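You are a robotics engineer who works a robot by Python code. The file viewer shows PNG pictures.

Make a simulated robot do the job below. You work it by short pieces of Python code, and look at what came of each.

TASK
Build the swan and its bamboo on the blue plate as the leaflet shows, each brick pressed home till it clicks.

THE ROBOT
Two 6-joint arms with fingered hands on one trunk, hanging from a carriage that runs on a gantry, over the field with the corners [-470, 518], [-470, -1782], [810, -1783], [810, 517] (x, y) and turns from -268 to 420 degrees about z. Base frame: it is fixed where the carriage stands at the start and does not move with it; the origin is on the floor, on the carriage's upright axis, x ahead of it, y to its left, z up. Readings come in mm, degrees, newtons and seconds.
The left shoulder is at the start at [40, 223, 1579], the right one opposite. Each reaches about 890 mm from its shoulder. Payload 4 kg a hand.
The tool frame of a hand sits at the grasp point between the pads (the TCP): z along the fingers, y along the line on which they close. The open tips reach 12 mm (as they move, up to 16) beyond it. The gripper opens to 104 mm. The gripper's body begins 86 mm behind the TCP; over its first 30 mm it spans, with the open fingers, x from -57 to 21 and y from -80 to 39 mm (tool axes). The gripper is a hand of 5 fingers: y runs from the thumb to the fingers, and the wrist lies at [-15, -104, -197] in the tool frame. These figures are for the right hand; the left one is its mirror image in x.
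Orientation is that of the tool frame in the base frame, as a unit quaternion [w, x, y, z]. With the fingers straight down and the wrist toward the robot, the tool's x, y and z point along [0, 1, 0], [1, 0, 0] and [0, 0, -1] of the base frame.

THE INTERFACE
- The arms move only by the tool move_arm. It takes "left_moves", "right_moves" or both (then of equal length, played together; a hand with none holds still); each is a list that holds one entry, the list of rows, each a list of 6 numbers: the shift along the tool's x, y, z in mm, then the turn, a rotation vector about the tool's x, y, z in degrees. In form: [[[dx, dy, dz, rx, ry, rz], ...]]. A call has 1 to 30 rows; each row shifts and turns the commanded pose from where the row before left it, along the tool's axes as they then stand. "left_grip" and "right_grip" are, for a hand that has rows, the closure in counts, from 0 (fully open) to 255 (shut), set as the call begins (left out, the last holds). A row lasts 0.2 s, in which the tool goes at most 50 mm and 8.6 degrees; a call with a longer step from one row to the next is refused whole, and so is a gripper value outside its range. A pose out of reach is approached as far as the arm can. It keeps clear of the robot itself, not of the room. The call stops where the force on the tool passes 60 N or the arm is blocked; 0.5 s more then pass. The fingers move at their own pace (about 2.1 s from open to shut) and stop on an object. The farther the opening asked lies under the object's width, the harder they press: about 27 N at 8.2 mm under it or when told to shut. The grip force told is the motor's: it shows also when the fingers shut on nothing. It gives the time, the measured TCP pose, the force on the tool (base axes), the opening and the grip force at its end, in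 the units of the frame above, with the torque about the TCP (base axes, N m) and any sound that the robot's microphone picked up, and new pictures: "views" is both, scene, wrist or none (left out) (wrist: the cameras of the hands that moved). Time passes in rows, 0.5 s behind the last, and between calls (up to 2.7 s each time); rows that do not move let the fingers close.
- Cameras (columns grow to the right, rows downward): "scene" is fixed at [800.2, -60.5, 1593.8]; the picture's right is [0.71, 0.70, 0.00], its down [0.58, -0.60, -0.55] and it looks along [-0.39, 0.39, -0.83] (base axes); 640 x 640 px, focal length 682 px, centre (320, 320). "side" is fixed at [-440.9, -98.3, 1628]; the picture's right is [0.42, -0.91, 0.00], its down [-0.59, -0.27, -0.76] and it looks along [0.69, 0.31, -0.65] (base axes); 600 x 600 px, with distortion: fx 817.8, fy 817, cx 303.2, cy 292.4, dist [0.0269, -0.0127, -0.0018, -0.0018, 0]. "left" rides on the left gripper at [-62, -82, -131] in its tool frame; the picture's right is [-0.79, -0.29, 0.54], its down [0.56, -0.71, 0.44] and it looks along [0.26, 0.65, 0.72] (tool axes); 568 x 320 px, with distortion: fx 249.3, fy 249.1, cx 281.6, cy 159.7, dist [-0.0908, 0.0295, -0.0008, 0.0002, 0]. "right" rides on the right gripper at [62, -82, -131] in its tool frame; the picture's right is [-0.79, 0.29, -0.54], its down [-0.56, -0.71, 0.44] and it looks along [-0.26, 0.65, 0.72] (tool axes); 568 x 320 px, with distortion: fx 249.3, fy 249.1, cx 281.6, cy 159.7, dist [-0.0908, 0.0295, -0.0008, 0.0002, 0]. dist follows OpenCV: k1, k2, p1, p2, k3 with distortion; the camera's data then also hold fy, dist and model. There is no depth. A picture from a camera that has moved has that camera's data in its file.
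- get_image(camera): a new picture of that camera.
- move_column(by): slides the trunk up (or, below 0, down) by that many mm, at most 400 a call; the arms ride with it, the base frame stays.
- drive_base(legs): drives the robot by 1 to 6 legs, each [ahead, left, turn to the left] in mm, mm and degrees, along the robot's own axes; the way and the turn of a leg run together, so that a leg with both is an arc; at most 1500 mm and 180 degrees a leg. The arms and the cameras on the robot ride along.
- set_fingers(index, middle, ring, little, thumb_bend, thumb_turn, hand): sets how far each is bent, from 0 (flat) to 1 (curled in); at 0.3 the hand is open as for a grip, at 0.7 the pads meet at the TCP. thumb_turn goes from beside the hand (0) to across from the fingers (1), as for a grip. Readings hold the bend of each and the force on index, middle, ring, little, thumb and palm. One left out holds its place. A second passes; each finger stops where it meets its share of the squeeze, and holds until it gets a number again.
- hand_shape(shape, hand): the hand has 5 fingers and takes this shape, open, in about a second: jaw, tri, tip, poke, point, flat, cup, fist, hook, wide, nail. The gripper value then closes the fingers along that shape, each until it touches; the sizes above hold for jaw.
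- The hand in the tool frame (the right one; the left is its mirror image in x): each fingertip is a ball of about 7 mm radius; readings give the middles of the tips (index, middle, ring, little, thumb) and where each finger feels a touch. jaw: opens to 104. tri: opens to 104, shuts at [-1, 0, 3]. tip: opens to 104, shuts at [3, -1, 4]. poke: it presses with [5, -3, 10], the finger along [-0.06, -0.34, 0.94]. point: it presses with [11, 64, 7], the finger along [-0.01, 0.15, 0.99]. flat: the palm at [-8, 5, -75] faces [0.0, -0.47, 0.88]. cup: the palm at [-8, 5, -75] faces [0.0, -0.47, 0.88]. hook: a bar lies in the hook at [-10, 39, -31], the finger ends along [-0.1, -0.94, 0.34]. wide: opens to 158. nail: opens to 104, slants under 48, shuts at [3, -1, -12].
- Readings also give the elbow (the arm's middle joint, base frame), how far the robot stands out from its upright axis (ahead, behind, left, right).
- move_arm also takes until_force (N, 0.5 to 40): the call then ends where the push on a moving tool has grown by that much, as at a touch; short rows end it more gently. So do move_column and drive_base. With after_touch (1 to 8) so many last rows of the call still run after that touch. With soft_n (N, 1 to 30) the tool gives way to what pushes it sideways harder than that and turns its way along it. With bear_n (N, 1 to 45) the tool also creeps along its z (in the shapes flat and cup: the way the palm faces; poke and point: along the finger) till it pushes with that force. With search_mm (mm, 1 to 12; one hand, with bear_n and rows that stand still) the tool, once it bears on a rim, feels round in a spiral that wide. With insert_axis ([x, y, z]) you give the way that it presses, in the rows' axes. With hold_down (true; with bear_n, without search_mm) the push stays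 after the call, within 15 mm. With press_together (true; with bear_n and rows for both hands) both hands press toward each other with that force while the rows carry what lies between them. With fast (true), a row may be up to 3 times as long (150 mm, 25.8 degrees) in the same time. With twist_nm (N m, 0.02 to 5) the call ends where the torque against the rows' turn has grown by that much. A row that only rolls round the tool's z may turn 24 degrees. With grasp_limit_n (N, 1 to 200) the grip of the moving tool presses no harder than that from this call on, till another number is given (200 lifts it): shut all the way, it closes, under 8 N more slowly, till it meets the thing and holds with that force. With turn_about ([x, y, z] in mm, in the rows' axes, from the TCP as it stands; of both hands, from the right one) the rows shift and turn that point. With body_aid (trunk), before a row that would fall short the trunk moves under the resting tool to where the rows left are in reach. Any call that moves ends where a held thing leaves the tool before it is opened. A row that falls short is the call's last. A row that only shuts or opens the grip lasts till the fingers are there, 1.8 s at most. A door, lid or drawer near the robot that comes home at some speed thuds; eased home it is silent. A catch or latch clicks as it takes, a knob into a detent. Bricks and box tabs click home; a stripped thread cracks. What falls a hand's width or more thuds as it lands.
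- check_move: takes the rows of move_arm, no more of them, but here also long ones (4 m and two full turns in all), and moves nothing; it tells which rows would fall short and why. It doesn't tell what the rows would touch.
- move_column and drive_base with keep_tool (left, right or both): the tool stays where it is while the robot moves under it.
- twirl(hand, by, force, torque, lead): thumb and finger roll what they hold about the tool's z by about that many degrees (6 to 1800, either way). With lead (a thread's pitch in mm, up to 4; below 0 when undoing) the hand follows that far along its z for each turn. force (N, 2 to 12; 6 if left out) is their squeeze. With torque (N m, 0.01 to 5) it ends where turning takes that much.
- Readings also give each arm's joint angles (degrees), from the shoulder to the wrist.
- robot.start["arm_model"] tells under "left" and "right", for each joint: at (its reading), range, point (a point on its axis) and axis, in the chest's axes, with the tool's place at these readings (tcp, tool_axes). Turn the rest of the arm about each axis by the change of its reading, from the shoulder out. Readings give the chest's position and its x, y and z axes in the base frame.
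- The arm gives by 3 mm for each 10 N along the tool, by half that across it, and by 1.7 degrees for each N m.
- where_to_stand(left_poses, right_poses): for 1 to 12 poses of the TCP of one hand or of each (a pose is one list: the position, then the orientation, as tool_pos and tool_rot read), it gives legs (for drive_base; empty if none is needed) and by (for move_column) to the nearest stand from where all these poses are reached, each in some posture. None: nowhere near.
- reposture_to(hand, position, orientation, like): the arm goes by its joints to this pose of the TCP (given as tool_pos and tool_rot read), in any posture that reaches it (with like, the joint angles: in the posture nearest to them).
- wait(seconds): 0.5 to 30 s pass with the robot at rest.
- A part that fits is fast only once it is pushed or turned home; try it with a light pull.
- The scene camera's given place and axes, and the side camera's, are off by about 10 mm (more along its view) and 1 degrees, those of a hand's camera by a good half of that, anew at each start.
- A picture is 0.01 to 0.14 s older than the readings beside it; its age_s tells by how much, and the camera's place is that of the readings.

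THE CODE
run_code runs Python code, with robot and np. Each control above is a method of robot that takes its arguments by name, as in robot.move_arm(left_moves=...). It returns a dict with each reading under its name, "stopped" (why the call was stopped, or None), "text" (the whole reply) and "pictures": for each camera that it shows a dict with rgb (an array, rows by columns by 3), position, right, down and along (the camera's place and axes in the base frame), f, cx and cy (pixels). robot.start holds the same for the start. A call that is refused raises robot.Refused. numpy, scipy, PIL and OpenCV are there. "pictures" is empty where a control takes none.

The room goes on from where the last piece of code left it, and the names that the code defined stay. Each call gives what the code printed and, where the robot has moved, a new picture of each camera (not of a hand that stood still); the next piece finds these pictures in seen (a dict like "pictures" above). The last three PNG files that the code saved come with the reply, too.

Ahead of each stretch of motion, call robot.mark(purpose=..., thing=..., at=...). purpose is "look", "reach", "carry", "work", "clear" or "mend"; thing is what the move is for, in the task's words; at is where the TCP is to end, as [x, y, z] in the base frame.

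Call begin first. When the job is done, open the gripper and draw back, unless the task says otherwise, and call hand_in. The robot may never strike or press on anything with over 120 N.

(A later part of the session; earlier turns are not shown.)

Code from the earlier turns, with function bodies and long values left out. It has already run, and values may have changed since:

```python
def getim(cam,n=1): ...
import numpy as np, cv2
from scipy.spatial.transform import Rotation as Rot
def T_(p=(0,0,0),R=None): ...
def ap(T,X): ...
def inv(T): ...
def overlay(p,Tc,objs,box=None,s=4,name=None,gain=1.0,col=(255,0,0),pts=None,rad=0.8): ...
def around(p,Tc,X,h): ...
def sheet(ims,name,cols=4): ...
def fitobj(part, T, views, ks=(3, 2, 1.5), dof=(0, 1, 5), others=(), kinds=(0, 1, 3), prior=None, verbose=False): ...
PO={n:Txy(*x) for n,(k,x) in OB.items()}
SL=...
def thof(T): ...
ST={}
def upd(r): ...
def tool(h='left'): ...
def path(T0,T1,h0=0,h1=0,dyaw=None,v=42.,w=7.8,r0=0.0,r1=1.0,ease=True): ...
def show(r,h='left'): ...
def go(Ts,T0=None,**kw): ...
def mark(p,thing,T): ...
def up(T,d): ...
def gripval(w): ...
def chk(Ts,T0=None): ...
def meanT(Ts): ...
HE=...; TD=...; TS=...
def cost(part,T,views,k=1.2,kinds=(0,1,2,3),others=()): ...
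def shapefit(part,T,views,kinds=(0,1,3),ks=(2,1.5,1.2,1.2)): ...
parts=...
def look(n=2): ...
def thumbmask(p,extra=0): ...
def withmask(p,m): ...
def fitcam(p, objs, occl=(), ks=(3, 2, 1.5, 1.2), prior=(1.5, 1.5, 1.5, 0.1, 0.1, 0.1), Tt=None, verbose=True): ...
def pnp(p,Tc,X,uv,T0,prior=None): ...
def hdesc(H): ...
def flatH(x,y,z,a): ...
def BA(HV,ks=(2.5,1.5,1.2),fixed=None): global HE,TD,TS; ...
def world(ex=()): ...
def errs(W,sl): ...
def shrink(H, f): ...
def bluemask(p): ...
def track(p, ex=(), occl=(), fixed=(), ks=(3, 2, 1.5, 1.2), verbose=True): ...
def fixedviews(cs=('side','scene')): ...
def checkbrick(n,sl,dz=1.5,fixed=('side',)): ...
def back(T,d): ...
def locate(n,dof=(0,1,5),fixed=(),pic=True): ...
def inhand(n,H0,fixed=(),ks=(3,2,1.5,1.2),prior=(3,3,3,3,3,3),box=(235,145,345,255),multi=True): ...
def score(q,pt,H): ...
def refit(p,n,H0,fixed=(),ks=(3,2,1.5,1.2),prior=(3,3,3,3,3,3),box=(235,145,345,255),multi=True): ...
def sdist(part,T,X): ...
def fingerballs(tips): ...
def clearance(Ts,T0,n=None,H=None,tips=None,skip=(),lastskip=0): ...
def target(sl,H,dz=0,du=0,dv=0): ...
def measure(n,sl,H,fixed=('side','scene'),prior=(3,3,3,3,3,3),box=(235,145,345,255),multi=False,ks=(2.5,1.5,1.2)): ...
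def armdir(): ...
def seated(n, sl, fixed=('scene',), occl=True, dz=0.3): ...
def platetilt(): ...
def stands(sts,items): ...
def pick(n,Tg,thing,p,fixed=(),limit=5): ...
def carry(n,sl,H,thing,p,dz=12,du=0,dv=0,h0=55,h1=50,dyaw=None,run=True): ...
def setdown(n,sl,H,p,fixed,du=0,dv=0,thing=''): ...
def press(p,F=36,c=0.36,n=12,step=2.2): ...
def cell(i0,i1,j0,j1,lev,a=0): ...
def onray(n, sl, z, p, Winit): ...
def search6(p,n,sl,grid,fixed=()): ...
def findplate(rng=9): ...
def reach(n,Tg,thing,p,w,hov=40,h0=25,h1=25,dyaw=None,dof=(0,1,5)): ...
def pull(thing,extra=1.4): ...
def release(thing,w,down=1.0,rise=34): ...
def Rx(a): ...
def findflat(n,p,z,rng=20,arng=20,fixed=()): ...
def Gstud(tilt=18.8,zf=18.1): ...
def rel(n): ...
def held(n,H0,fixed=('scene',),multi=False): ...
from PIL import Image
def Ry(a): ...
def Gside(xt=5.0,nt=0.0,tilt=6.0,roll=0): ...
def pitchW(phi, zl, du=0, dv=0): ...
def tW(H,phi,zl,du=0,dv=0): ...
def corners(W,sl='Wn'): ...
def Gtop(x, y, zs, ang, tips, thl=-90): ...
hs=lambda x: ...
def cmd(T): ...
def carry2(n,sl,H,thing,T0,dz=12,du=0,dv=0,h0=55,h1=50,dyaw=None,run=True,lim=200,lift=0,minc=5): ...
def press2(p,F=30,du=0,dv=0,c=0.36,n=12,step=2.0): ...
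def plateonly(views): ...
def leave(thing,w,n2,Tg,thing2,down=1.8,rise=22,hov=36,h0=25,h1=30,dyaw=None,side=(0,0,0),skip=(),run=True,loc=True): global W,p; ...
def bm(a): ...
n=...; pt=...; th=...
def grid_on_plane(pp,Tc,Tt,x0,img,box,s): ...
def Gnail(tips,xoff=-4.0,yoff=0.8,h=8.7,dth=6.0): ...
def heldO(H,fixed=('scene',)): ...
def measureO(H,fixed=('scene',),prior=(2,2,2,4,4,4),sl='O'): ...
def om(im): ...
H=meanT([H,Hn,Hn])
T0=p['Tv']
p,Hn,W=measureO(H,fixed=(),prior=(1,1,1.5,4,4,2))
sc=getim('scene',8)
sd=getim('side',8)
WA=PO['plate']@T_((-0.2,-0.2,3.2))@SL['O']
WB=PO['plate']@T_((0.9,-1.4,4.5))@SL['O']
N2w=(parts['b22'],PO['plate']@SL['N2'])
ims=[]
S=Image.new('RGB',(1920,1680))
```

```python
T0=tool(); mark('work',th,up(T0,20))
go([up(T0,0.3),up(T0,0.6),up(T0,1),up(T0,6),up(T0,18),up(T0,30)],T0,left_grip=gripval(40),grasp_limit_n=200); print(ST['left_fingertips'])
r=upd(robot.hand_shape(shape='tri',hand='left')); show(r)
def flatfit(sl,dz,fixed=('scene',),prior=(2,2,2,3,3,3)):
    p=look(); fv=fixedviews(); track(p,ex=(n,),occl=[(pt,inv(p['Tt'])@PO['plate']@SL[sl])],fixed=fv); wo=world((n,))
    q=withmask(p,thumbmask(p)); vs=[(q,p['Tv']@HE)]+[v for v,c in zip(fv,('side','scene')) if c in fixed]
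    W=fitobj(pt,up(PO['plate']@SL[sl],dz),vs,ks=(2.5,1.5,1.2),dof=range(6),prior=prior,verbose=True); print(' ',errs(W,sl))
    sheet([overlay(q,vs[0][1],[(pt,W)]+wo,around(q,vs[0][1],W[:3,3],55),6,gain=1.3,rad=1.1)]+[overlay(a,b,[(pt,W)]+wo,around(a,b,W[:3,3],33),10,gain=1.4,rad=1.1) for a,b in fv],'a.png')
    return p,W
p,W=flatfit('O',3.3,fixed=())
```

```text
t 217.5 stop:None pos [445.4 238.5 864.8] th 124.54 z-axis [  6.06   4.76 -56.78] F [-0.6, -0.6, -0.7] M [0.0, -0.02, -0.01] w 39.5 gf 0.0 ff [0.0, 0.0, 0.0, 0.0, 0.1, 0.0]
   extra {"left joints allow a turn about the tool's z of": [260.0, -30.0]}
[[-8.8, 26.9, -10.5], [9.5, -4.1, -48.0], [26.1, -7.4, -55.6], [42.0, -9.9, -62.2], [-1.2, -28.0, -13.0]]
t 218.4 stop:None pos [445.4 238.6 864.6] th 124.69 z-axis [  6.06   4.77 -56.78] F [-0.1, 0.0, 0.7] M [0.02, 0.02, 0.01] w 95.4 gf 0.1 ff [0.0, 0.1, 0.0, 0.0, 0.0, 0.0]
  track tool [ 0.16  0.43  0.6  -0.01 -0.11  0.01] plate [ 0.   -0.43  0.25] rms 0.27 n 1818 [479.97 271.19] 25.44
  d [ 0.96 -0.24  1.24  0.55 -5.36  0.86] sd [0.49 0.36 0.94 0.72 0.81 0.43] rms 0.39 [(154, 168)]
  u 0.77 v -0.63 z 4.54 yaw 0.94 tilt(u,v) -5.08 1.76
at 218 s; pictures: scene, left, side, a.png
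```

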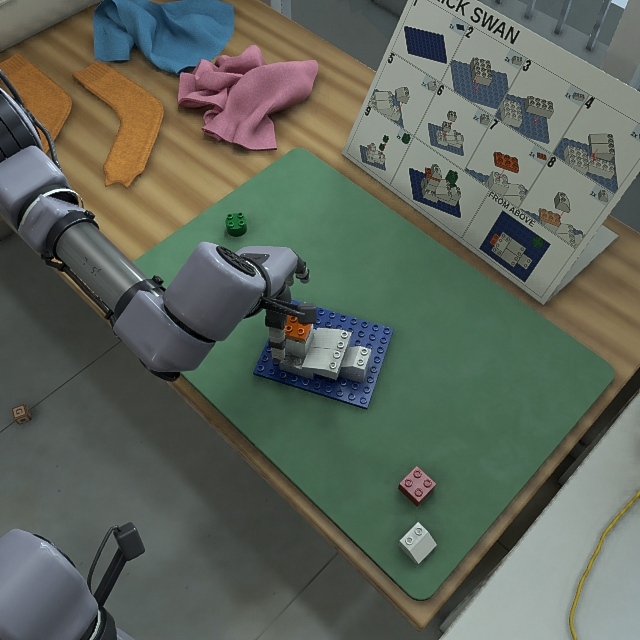

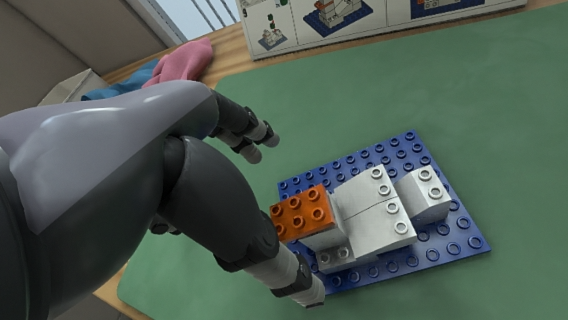

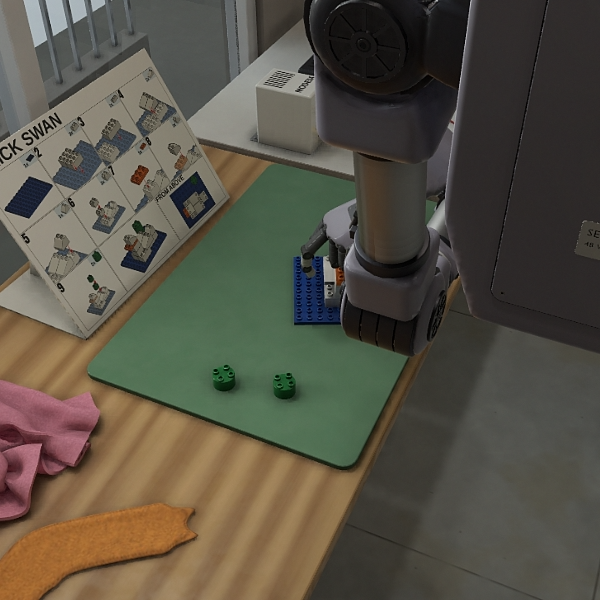

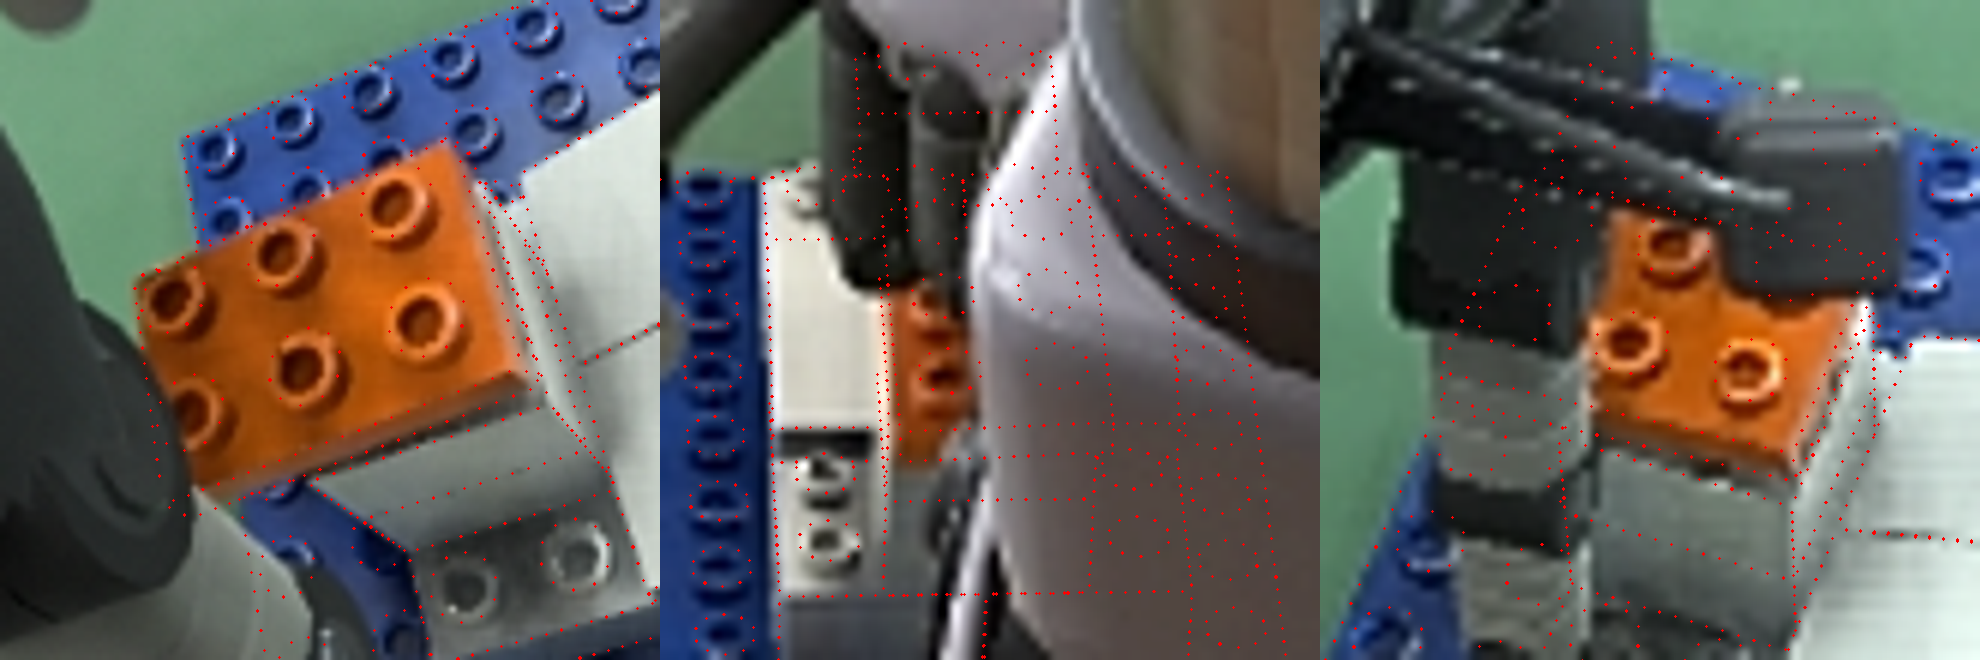

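```python
sc=getim('scene',4); a=dict(sc); m=np.ones(sc['rgb'].shape[:2],bool); m[323:345,288:316]=False; m[323:326,298:316]=True
print(type(p['mask']),p['mask'].dtype,p['mask'].mean())
q=withmask(p,thumbmask(p))
for mk in (m,):
    W2=fitobj(pt,W,[(q,p['Tv']@HE),(withmask(sc,mk),TS)],ks=(2,1.5,1.2),dof=range(6),prior=(3,3,3,5,5,5),verbose=True); print(errs(W2,'O'))
sheet([overlay(q,p['Tv']@HE,[(pt,W2),(parts['b22'],PO['plate']@SL['N2'])],(262,175,352,265),11,gain=1.3,rad=1.8),overlay(sc,TS,[(pt,W2),(parts['b22'],PO['plate']@SL['N2'])],(280,315,320,355),24,gain=1.4,rad=2)],'b.png')
```

```text
<class 'numpy.ndarray'> uint8 0.29445972711267604
  d [ 0.19 -0.04  0.28  0.27 -0.79 -0.33] sd [0.4  0.31 0.77 0.69 0.68 0.41] rms 0.37 [(156, 169), (60, 61)]
u 0.92 v -0.75 z 4.82 yaw 0.62 tilt(u,v) -5.90 1.89
at 218 s; pictures: b.png
```

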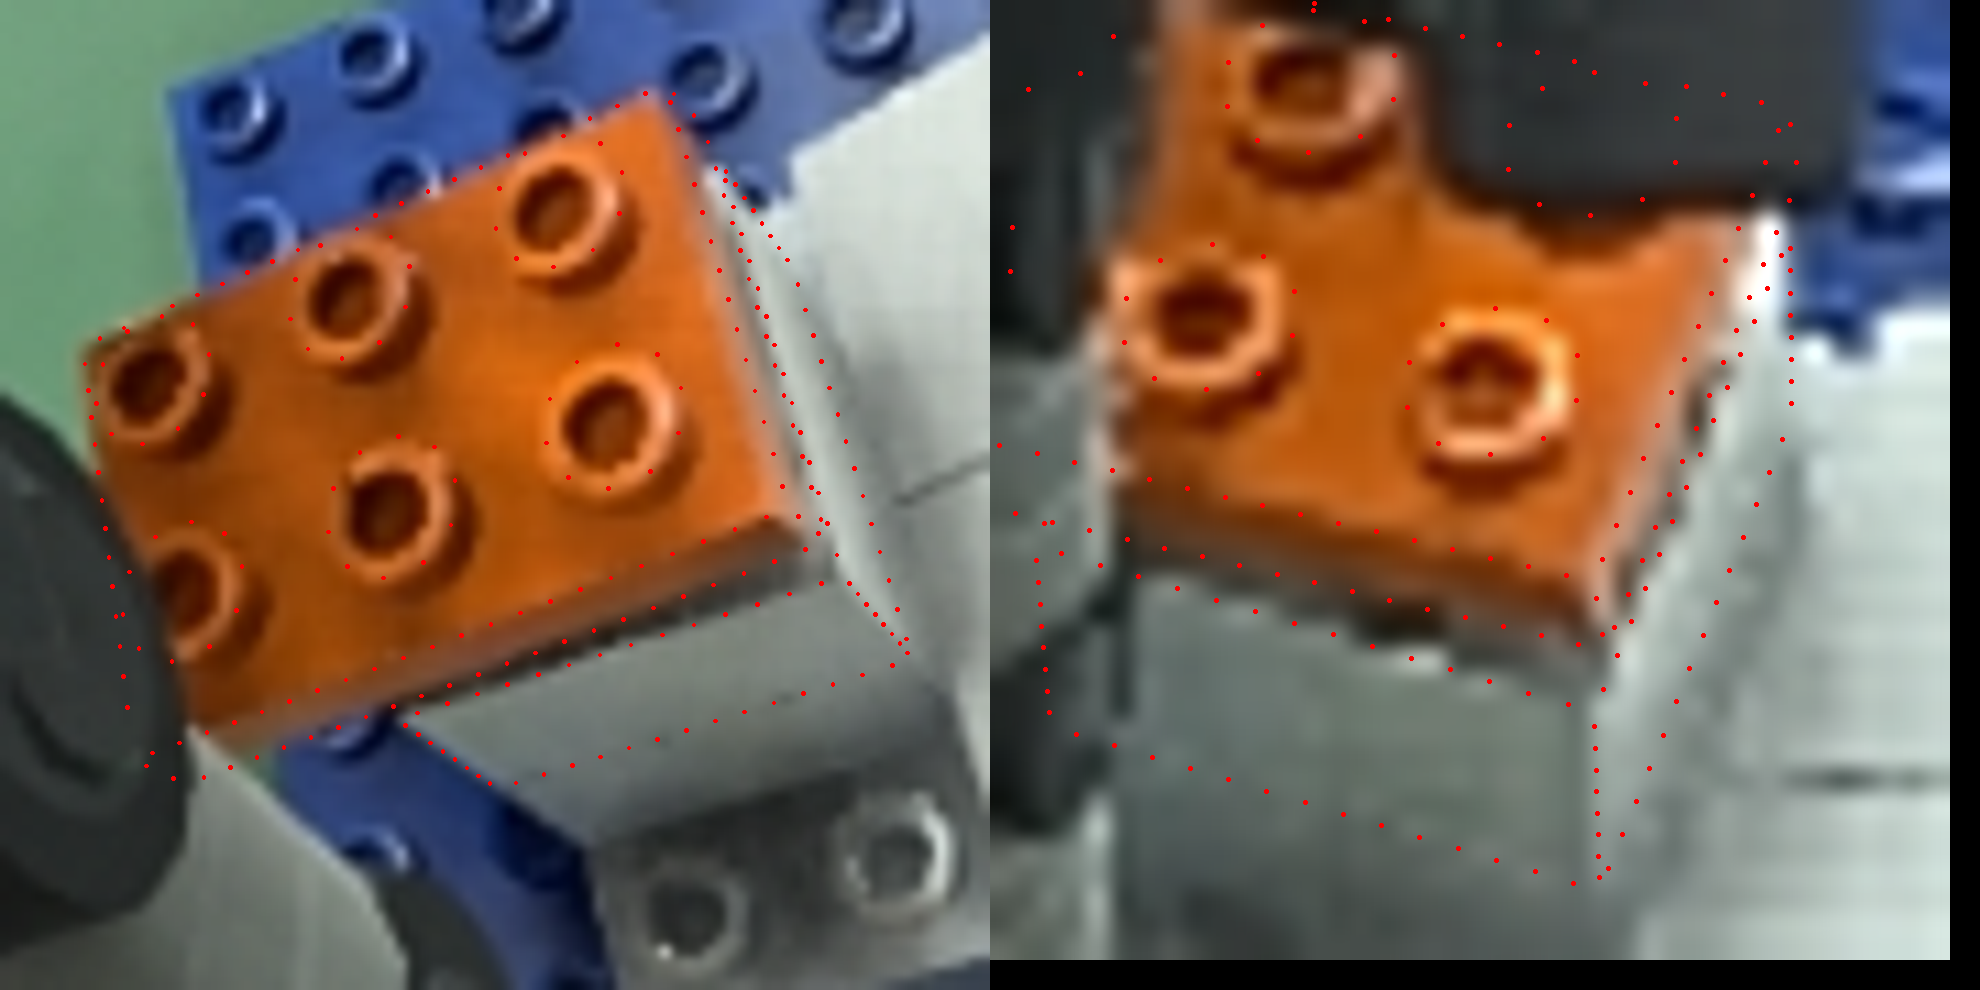

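```python
tips0=[[-6.5,6.5,3.6],[10.3,6.2,3.6],[0,-6.5,2.8]]
Tp=PO['plate']@T_((0,0,3.3))@SL['O']@Gtop(8.0,0.5,10.9,0,tips0,thl=90)
T0=p['Tv']; Th=up(Tp,7.5); print(T0[:3,3],Th[:3,3],thof(Th))
Ts=path(T0,Th,2,0,v=2.5,w=1.6); Ts+= [Th]*max(0,9-len(Ts))
if chk(Ts,T0):
    mark('work',th,up(Tp,-3.3)); go(Ts,T0,left_grip=250); print(ST['left_fingertips'])
    p,W=flatfit('O',4.0,fixed=())
    tips=np.array(ST['left_fingertips'])[[0,1,4]]; print(ap(inv(PO['plate']@SL['O'])@p['Tv'],tips).round(1))
```

```text
[445.2  238.56 865.76] [459.38 242.48 867.95] 115.43687135175328
  rows 9 every row is in reach
  ik: end [  11.    1.   74.  -34. -102.  113.] err 0.0 step 2 margin 13 q6min 102
t 220.7 stop:None pos [459.  241.8 867.1] th 115.07 z-axis [ -1.06   2.11 -57.25] F [-0.6, -1.4, 0.7] M [-0.03, -0.01, 0.02] w 39.4 gf 0.0 ff [0.0, 0.0, 0.0, 0.1, 0.1, 0.1]
   extra {"left joints allow a turn about the tool's z of": [240.0, -30.0]}
[[-7.0, 20.6, 4.3], [9.6, 27.1, 4.1], [26.1, -7.4, -55.6], [42.0, -9.9, -62.2], [-0.5, -29.9, 3.6]]
  track tool [-0.2   0.94  0.19 -0.   -0.    0.02] plate [-0.    0.04 -0.04] rms 0.26 n 1942 [479.97 271.23] 25.40
  d [ 4.25 -2.68  5.29 -0.69 -3.13  1.56] sd [1.18 1.   1.99 1.37 1.2  0.73] rms 0.57 [(87, 101)]
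  u 2.69 v -4.25 z 9.29 yaw 1.60 tilt(u,v) -2.56 1.93
[[ 15.1  19.3  29.8]
 [ -1.5  25.8  30.2]
 [  8.5 -31.2  28.4]]
at 221 s; pictures: scene, left, side, a.png
```

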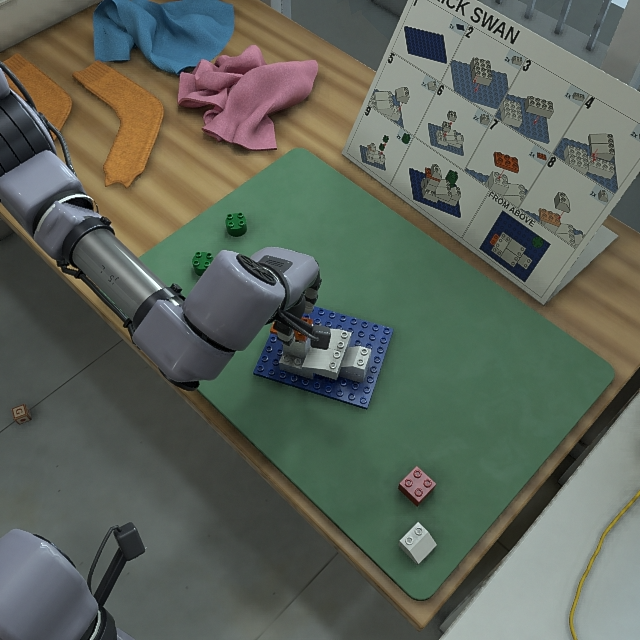

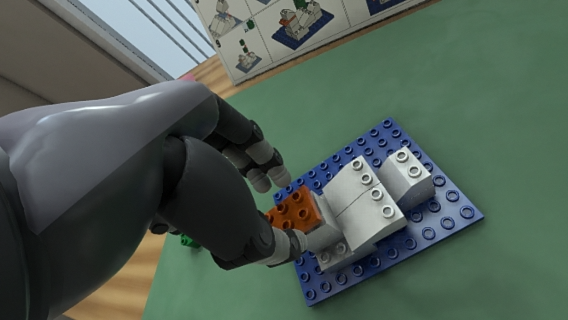

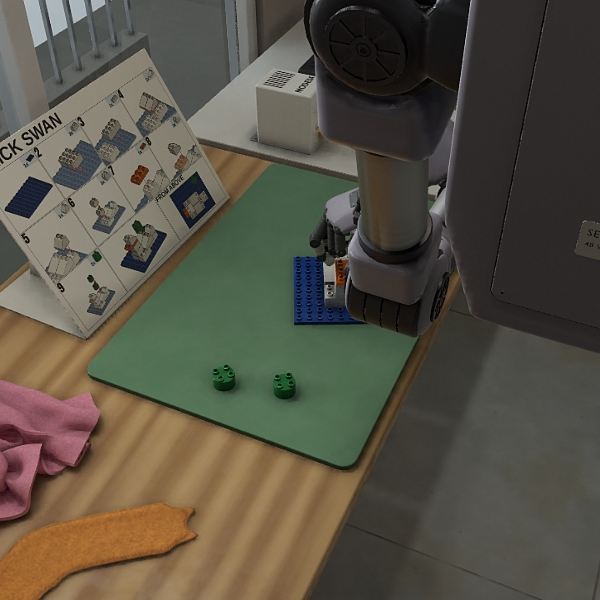

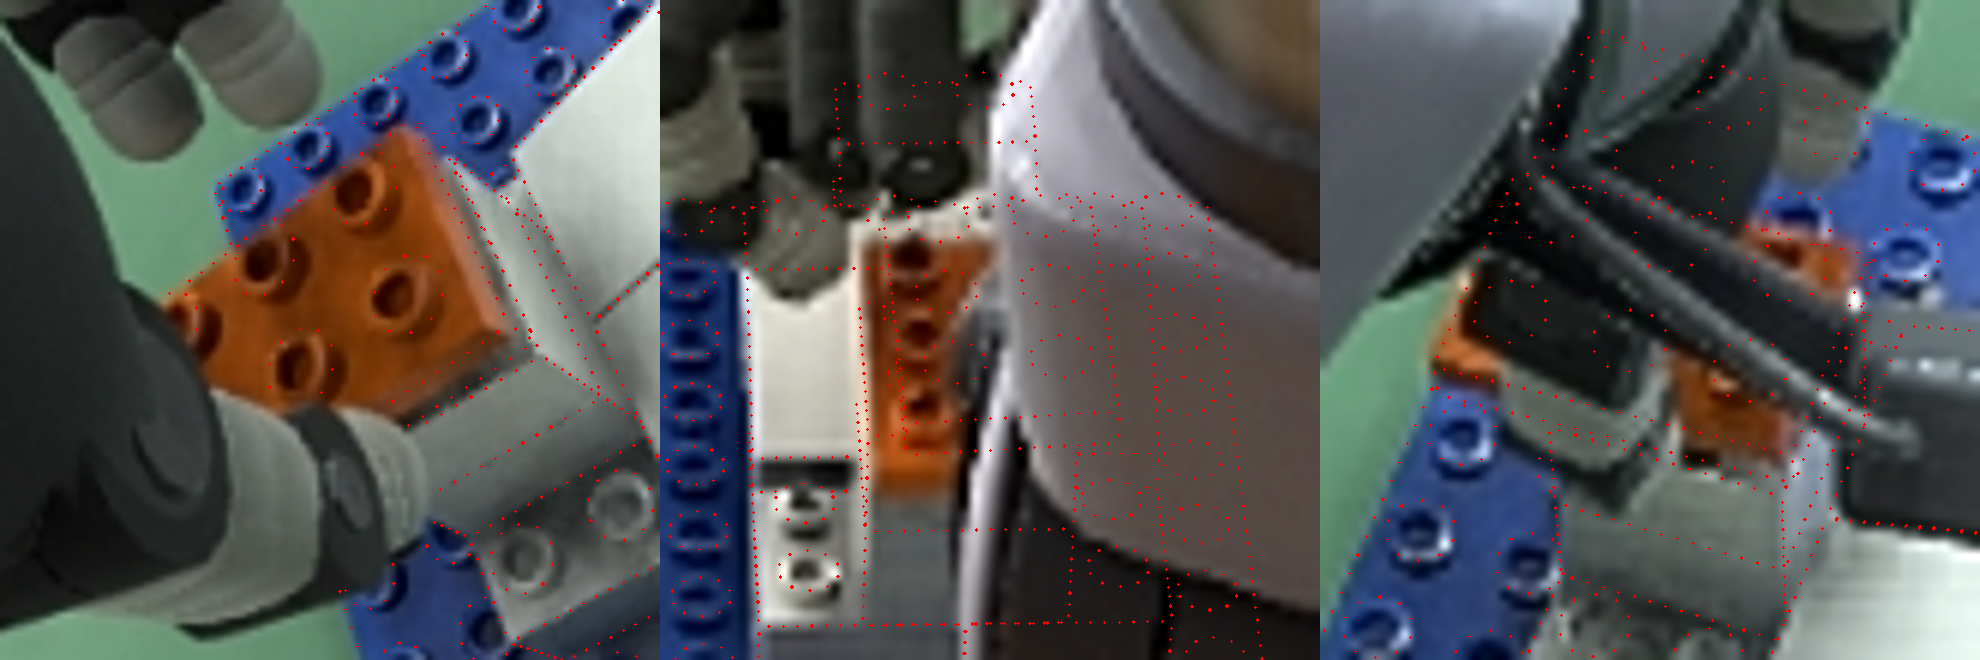

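```python
def rockfit(p,views):
    res=[]
    for ti in (0,3,6,9,12,16):
        W0=PO['plate']@T_((0,0,3.3))@SL['O']@T_((0,0,0),Ry(-ti))
        W=fitobj(pt,W0,views,ks=(2,1.5,1.2),dof=range(6),prior=(1.5,1.5,.5,2,4,2))
        res.append((score(views[0][0],pt,inv(p['Tv'])@W),W))
    res.sort(key=lambda t:-t[0])
    for s_,W in res[:3]: print(round(s_,2),errs(W,'O'))
    return res[0][1]
q=withmask(p,thumbmask(p)); W=rockfit(p,[(q,p['Tv']@HE)])
sd=getim('side',4)
sheet([overlay(q,p['Tv']@HE,[(pt,W),(parts['b22'],PO['plate']@SL['N2'])],(255,170,345,260),11,gain=1.5,rad=1.8),overlay(sd,TD,[(pt,W),(parts['b22'],PO['plate']@SL['N2'])],(320,252,360,292),24,gain=1.4,rad=2)],'b.png')
```

```text
0.55 u -0.22 v 0.17 z 3.21 yaw 0.33 tilt(u,v) -6.64 1.33
0.55 u -0.12 v 0.17 z 3.21 yaw 0.24 tilt(u,v) -7.03 1.19
0.55 u -0.26 v 0.17 z 3.24 yaw 0.32 tilt(u,v) -6.37 1.61
at 222 s; pictures: b.png
```

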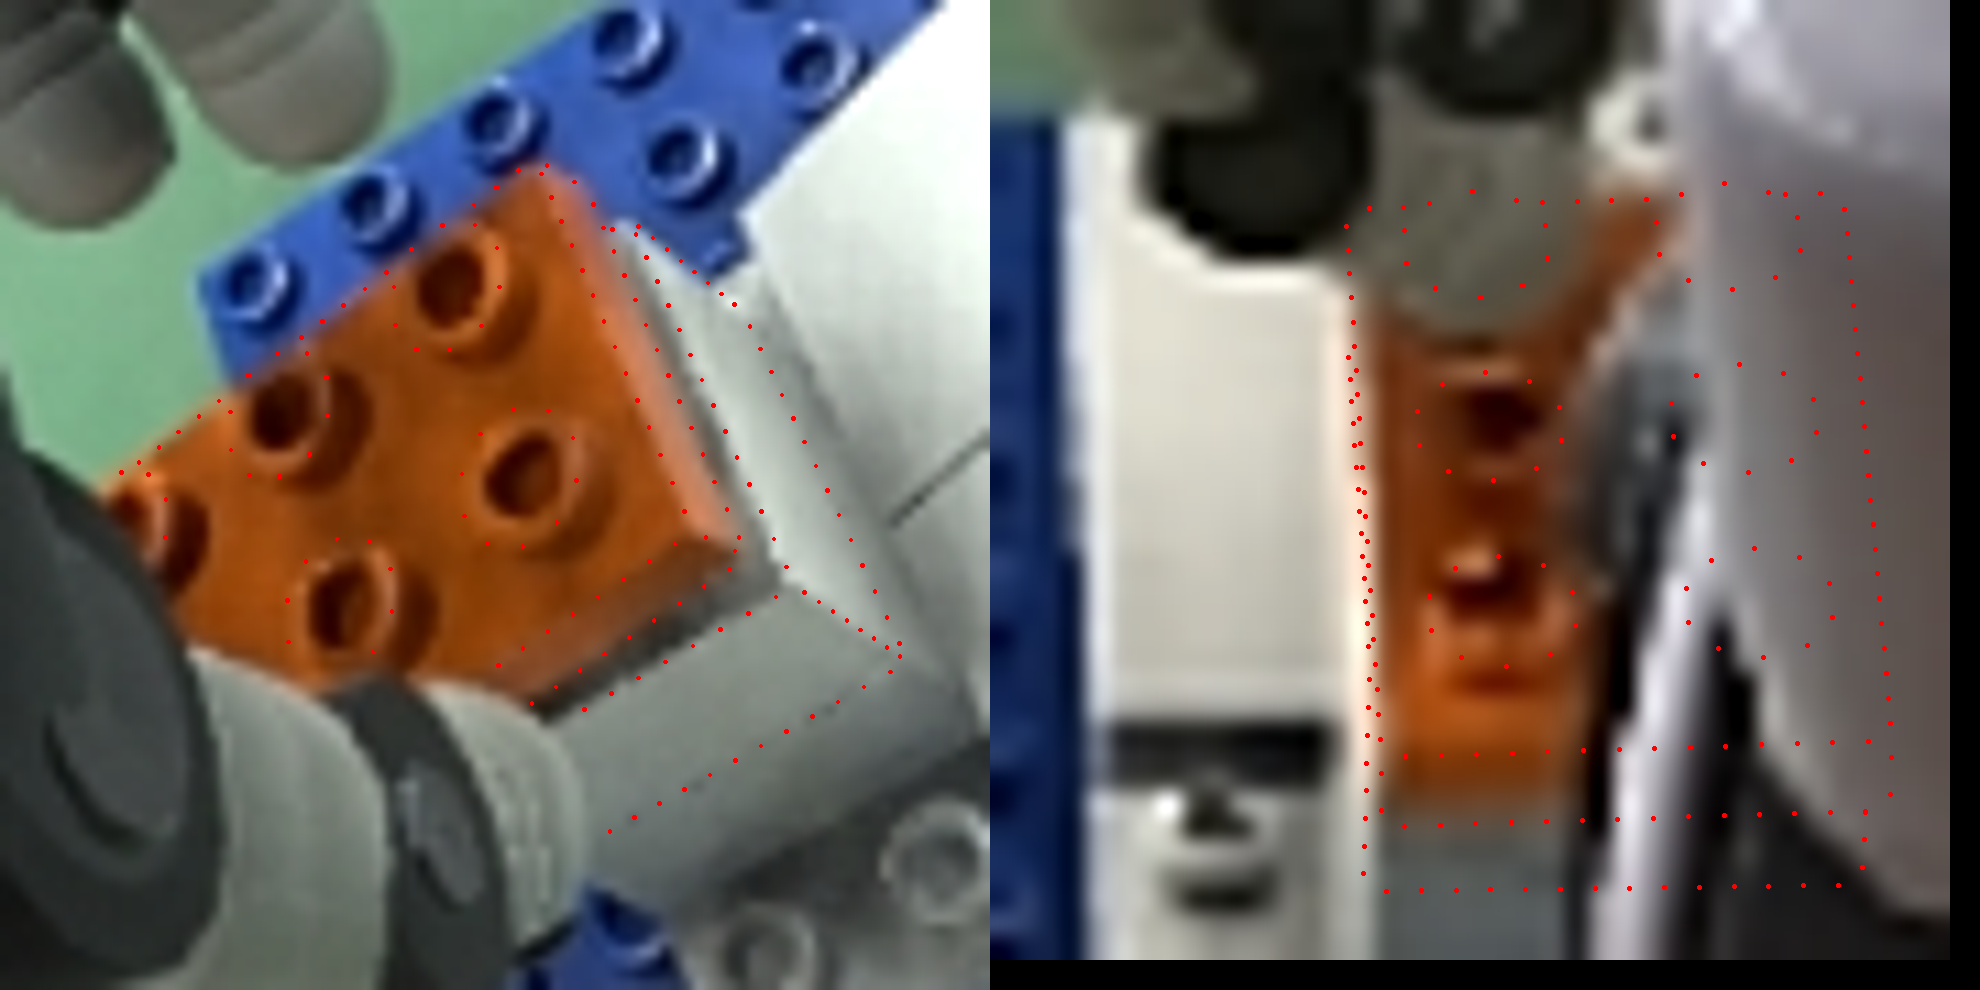

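```python
r=upd(robot.wait(seconds=0.5)); show(r); print(ST['left_fingertips'])
p=look(); fv=fixedviews(); track(p,ex=(n,),occl=[(pt,inv(p['Tt'])@W)],fixed=fv)
q=withmask(p,thumbmask(p)); W=rockfit(p,[(q,p['Tv']@HE)])
tips=np.array(ST['left_fingertips'])[[0,1,4]]; print(ap(inv(PO['plate']@SL['O'])@p['Tv'],tips).round(1))
overlay(q,p['Tv']@HE,[(pt,W),(parts['b22'],PO['plate']@SL['N2'])],(240,150,350,260),9,gain=1.5,rad=1.8,name='b.png')
```

```text
t 222.3 stop:None pos [459.  241.7 867. ] th 115.18 z-axis [ -0.95   2.14 -57.25] F [-0.4, 0.6, -0.1] M [0.0, 0.0, 0.01] w 0.9 gf 0.0 ff [0.0, 0.0, 0.1, 0.1, 0.1, 0.1]
   extra {'left_mean force': [0.32, 0.3, -0.19], 'right_mean force': [0.08, 0.11, -0.27]}
[[-6.6, 6.8, 3.4], [10.3, 8.5, 3.8], [26.1, -7.4, -55.6], [42.0, -9.9, -62.2], [0.3, -9.5, 2.9]]
  track tool [-0.1   0.95  0.26  0.01 -0.    0.02] plate [ 0.01 -0.01  0.02] rms 0.25 n 2001 [479.97 271.23] 25.41
0.54 u -0.28 v 0.47 z 3.20 yaw -0.16 tilt(u,v) -6.45 0.87
0.53 u -0.23 v 0.47 z 3.20 yaw -0.20 tilt(u,v) -6.62 0.93
0.53 u -0.23 v 0.46 z 3.21 yaw -0.20 tilt(u,v) -6.58 0.92
[[ 14.7   5.3  30.1]
 [ -2.2   7.1  29.8]
 [  7.7 -10.9  29.9]]
at 222 s; pictures: scene, left, side, b.png
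```

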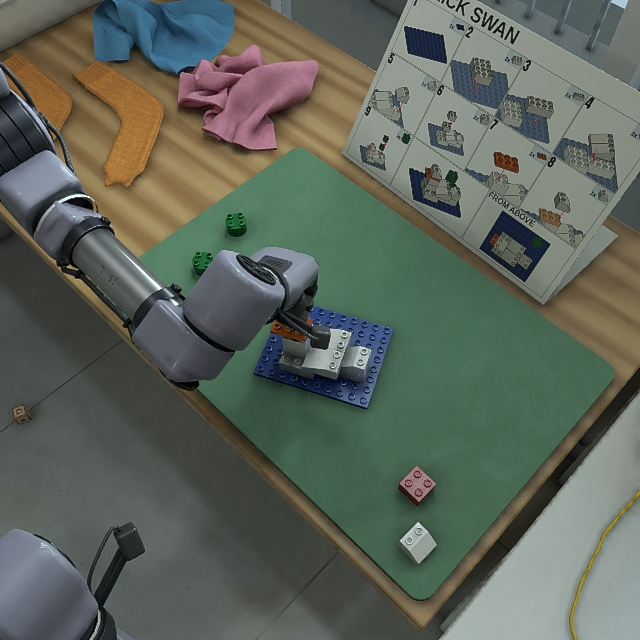

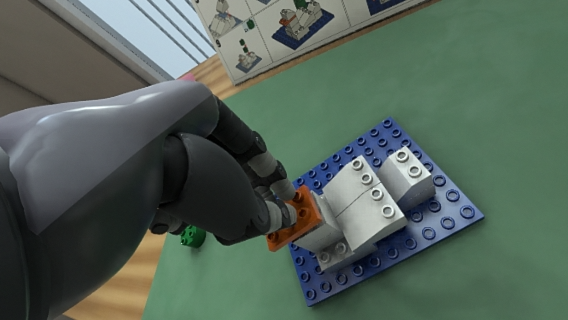

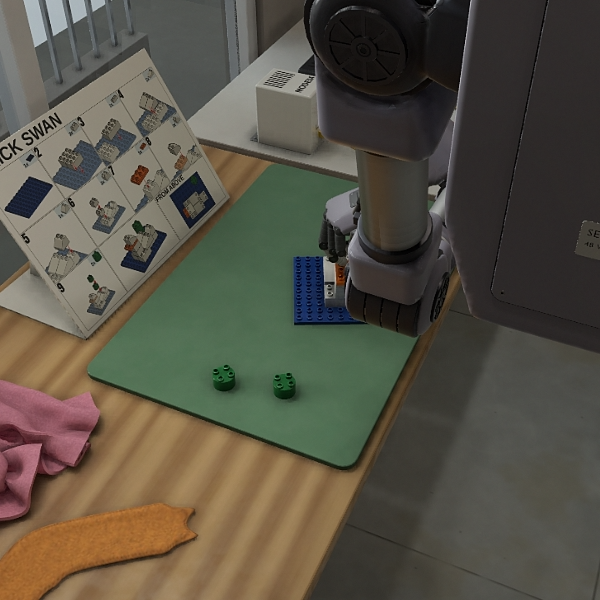

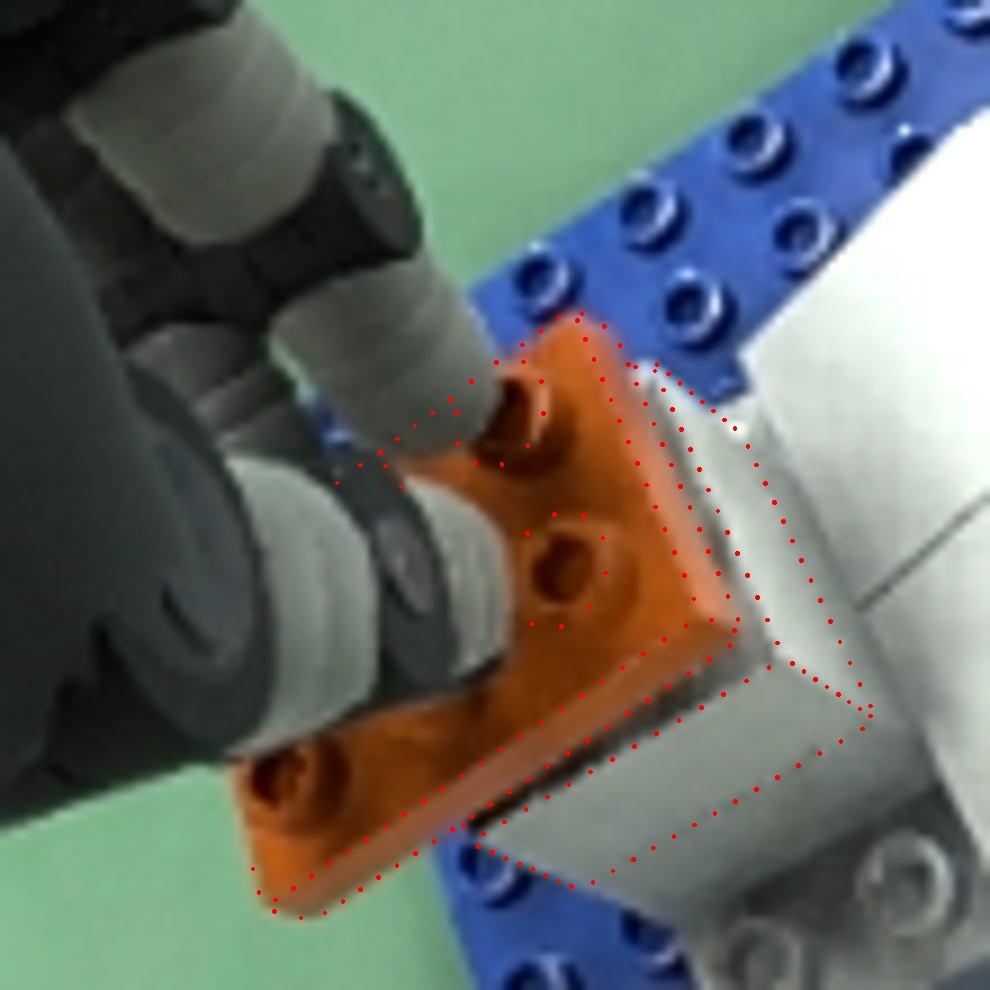

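```python
T0=p['Tv']; sh=PO['plate'][:3,:3]@np.array([1.4,1.5,0]); Tb=T_(sh)@T0
r=go([Tb,up(Tb,-1.5),up(Tb,-3)]+[up(Tb,-z) for z in (4.5,5.5,6.5,7.5,8.5)],T0,left_grip=255,grasp_limit_n=8); print(ST['left_fingertips'])
p=look(); fv=fixedviews(); track(p,ex=(n,),occl=[(pt,inv(p['Tt'])@W)],fixed=fv)
q=withmask(p,thumbmask(p)); W=rockfit(p,[(q,p['Tv']@HE)])
tips=np.array(ST['left_fingertips'])[[0,1,4]]; Wd=PO['plate']@SL['O']; print(ap(inv(Wd)@p['Tv'],tips).round(1),[None if t is None else ap(inv(Wd)@p['Tv'],np.array(t)).round(1) for t in r.get('left_touch',[])])
overlay(q,p['Tv']@HE,[(pt,W),(parts['b22'],PO['plate']@SL['N2'])],(240,150,350,260),9,gain=1.5,rad=1.8,name='b.png')
```

```text
t 224.2 stop:None pos [459.7 243.2 860.3] th 115.18 z-axis [ -0.95   2.14 -57.25] F [-0.3, 0.3, 0.7] M [-0.01, 0.03, -0.03] w 0.0 gf 8.0 ff [0.0, 0.0, 0.0, 0.0, 0.0, 0.0]
   extra {"left joints allow a turn about the tool's z of": [240.0, -40.0]}
[[-6.3, 6.8, 4.4], [9.9, 2.6, 2.9], [26.9, -3.6, -66.3], [42.8, -7.2, -70.3], [-0.2, -2.7, 1.6]]
  track tool [ 0.2   0.4  -0.28  0.05 -0.1   0.05] plate [-0.01 -0.01 -0.04] rms 0.25 n 2012 [479.96 271.22] 25.37
0.52 u -0.25 v 0.52 z 3.23 yaw -0.21 tilt(u,v) 0.16 -0.63
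0.5 u 0.02 v 0.35 z 3.31 yaw -0.41 tilt(u,v) -0.19 -0.02
0.48 u 0.04 v 0.33 z 3.31 yaw -0.39 tilt(u,v) -0.03 0.11
[[16.4  6.3 21.6]
 [ 0.2  2.1 22.9]
 [10.3 -3.3 24. ]] []
at 224 s; pictures: scene, left, side, b.png
```

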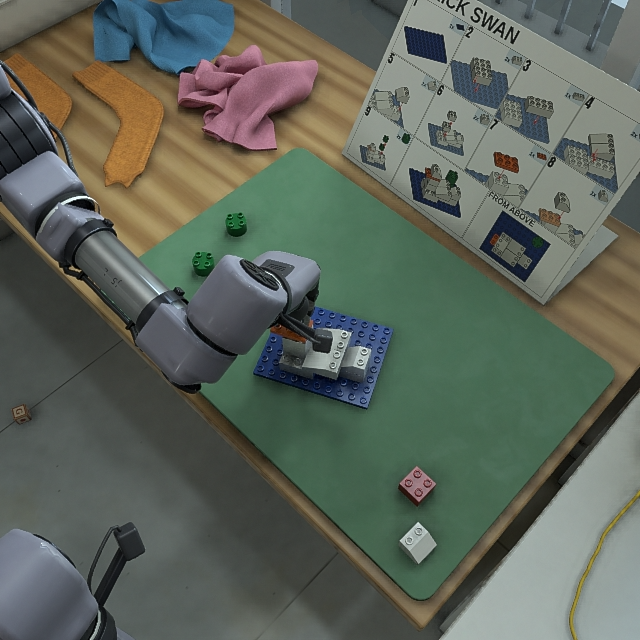

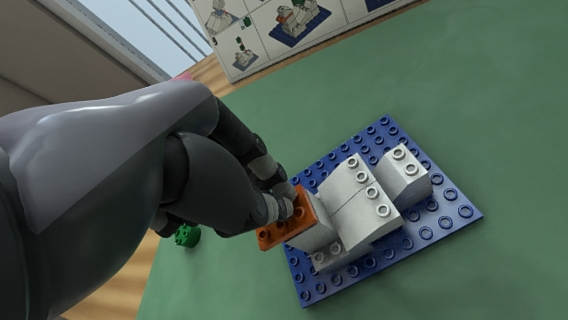

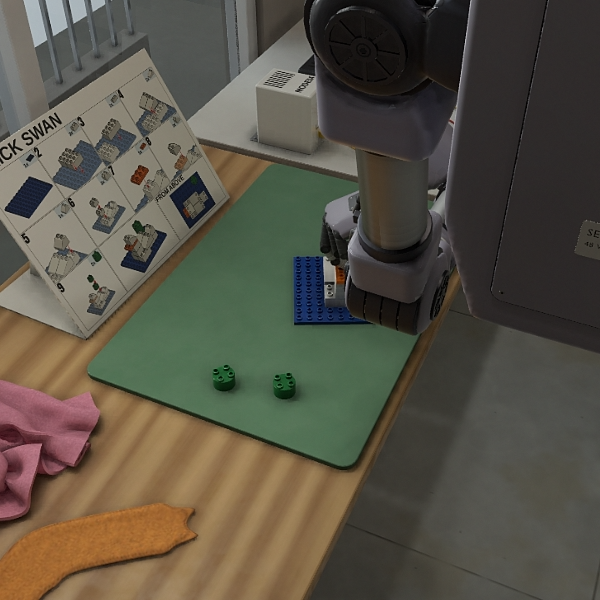

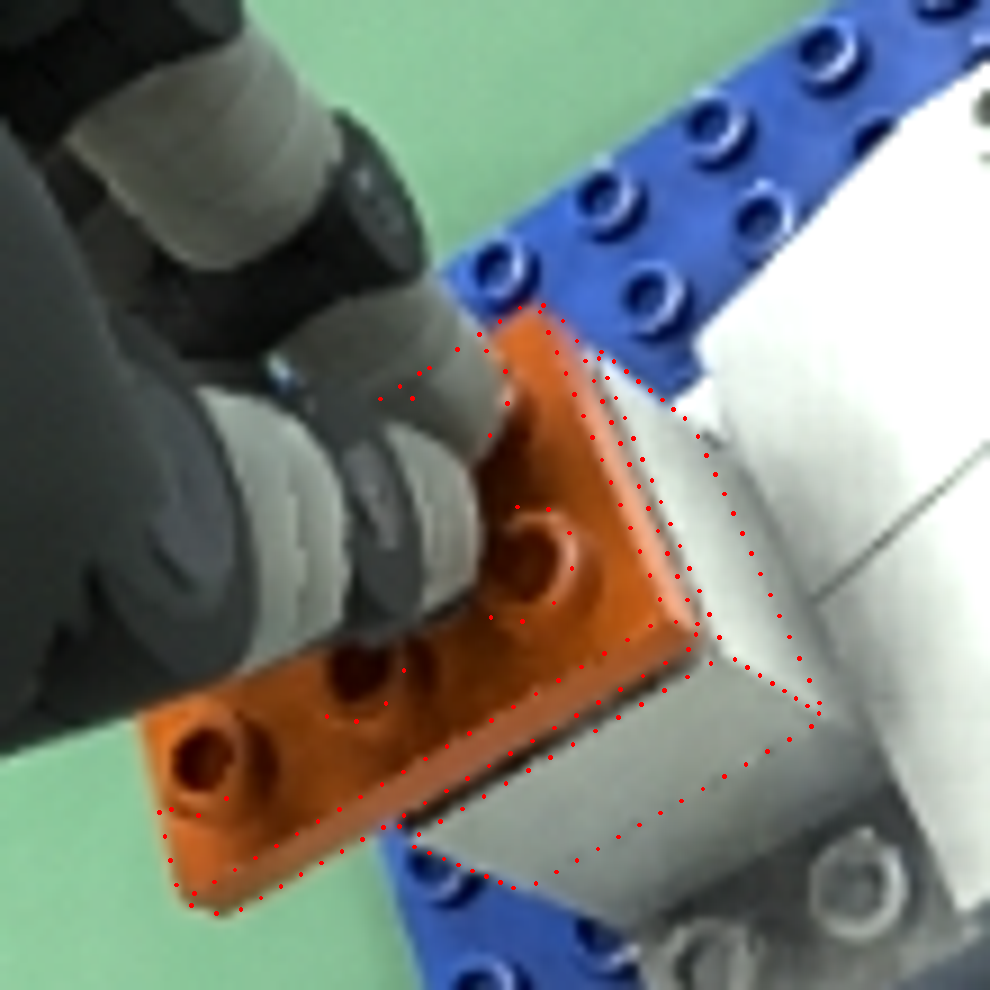

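```python
T0=p['Tv']; c=ap(T0,np.array([2,5,12.0])); eu=PO['plate'][:3,0]; ev=PO['plate'][:3,1]
Rr=Rot.from_rotvec(eu*np.radians(5.0)).as_matrix()@Rot.from_rotvec(ev*np.radians(-1.5)).as_matrix()
Tb=T_(c-ev*0.5-eu*0.5)@T_((0,0,0),Rr)@T_(-c)@T0
print(ap(inv(Wd)@Tb,tips).round(1)); d=armdir()
Ts=[Tb,up(Tb,-1)]+[T_(-d*0.33*2.0*k+[0,0,-1-2.0*k])@Tb for k in range(1,13)]
if chk(Ts,T0):
    r=go(Ts,T0,until_force=30,grasp_limit_n=15); print(ST['left_fingertips'],'HEARD',r.get('heard'))
    p,W=flatfit('O',0.3,fixed=(),prior=(1,1,1,3,3,3))
    tips=np.array(ST['left_fingertips'])[[0,1,4]]; Wd=PO['plate']@SL['O']; print(ap(inv(Wd)@p['Tv'],tips).round(1),[None if t is None else ap(inv(Wd)@p['Tv'],np.array(t)).round(1) for t in r.get('left_touch',[])])
```

```text
[[15.7  5.1 21.9]
 [-0.5  0.8 22.4]
 [ 9.5 -4.7 23.3]]
  rows 14 every row is in reach
  ik: end [ 11.  -1.  65. -41. -96. 119.] err 0.0 step 6 margin 15 q6min 96
t 227.2 stop:stopped in row 12 (left hand): the force on the tool changed by as much as was asked; the commanded pose now lies on the row's line, as far along as the tool got pos [457.3 242.5 855.4] th 115.63 z-axis [ -1.62   8.19 -56.69] F [-0.9, 0.2, 5.2] M [0.05, -0.01, 0.03] w 0.0 gf 14.9 ff [0.0, 0.0, 0.0, 0.0, 0.0, 0.0]
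   extra {"left joints allow a turn about the tool's z of": [250.0, -50.0], 'heard': 'click', 'stopped in row 12 (left hand)': "the force on the tool changed by as much as was asked; the commanded pose now lies on the row's line, as far along as the tool got"}
[[-5.7, 5.5, 3.5], [10.8, 2.0, 3.0], [26.9, -3.6, -66.3], [42.8, -7.2, -70.3], [1.2, -1.9, 1.6]] HEARD click
  track tool [ 0.02  1.08 -0.36  0.01 -0.03  0.07] plate [ 0.    0.01 -0.01] rms 0.25 n 1973 [479.97 271.23] 25.36
  d [-0.49  0.41 -0.46  0.31  0.16 -0.19] sd [0.44 0.3  0.57 0.69 0.81 0.49] rms 0.26 [(99, 109)]
  u -0.26 v 0.58 z -0.16 yaw -0.19 tilt(u,v) 0.01 -0.35
[[13.3  5.7 18.1]
 [-3.2  2.2 17.5]
 [ 6.3 -1.9 18.6]] []
at 227 s; pictures: scene, left, side, a.png
```

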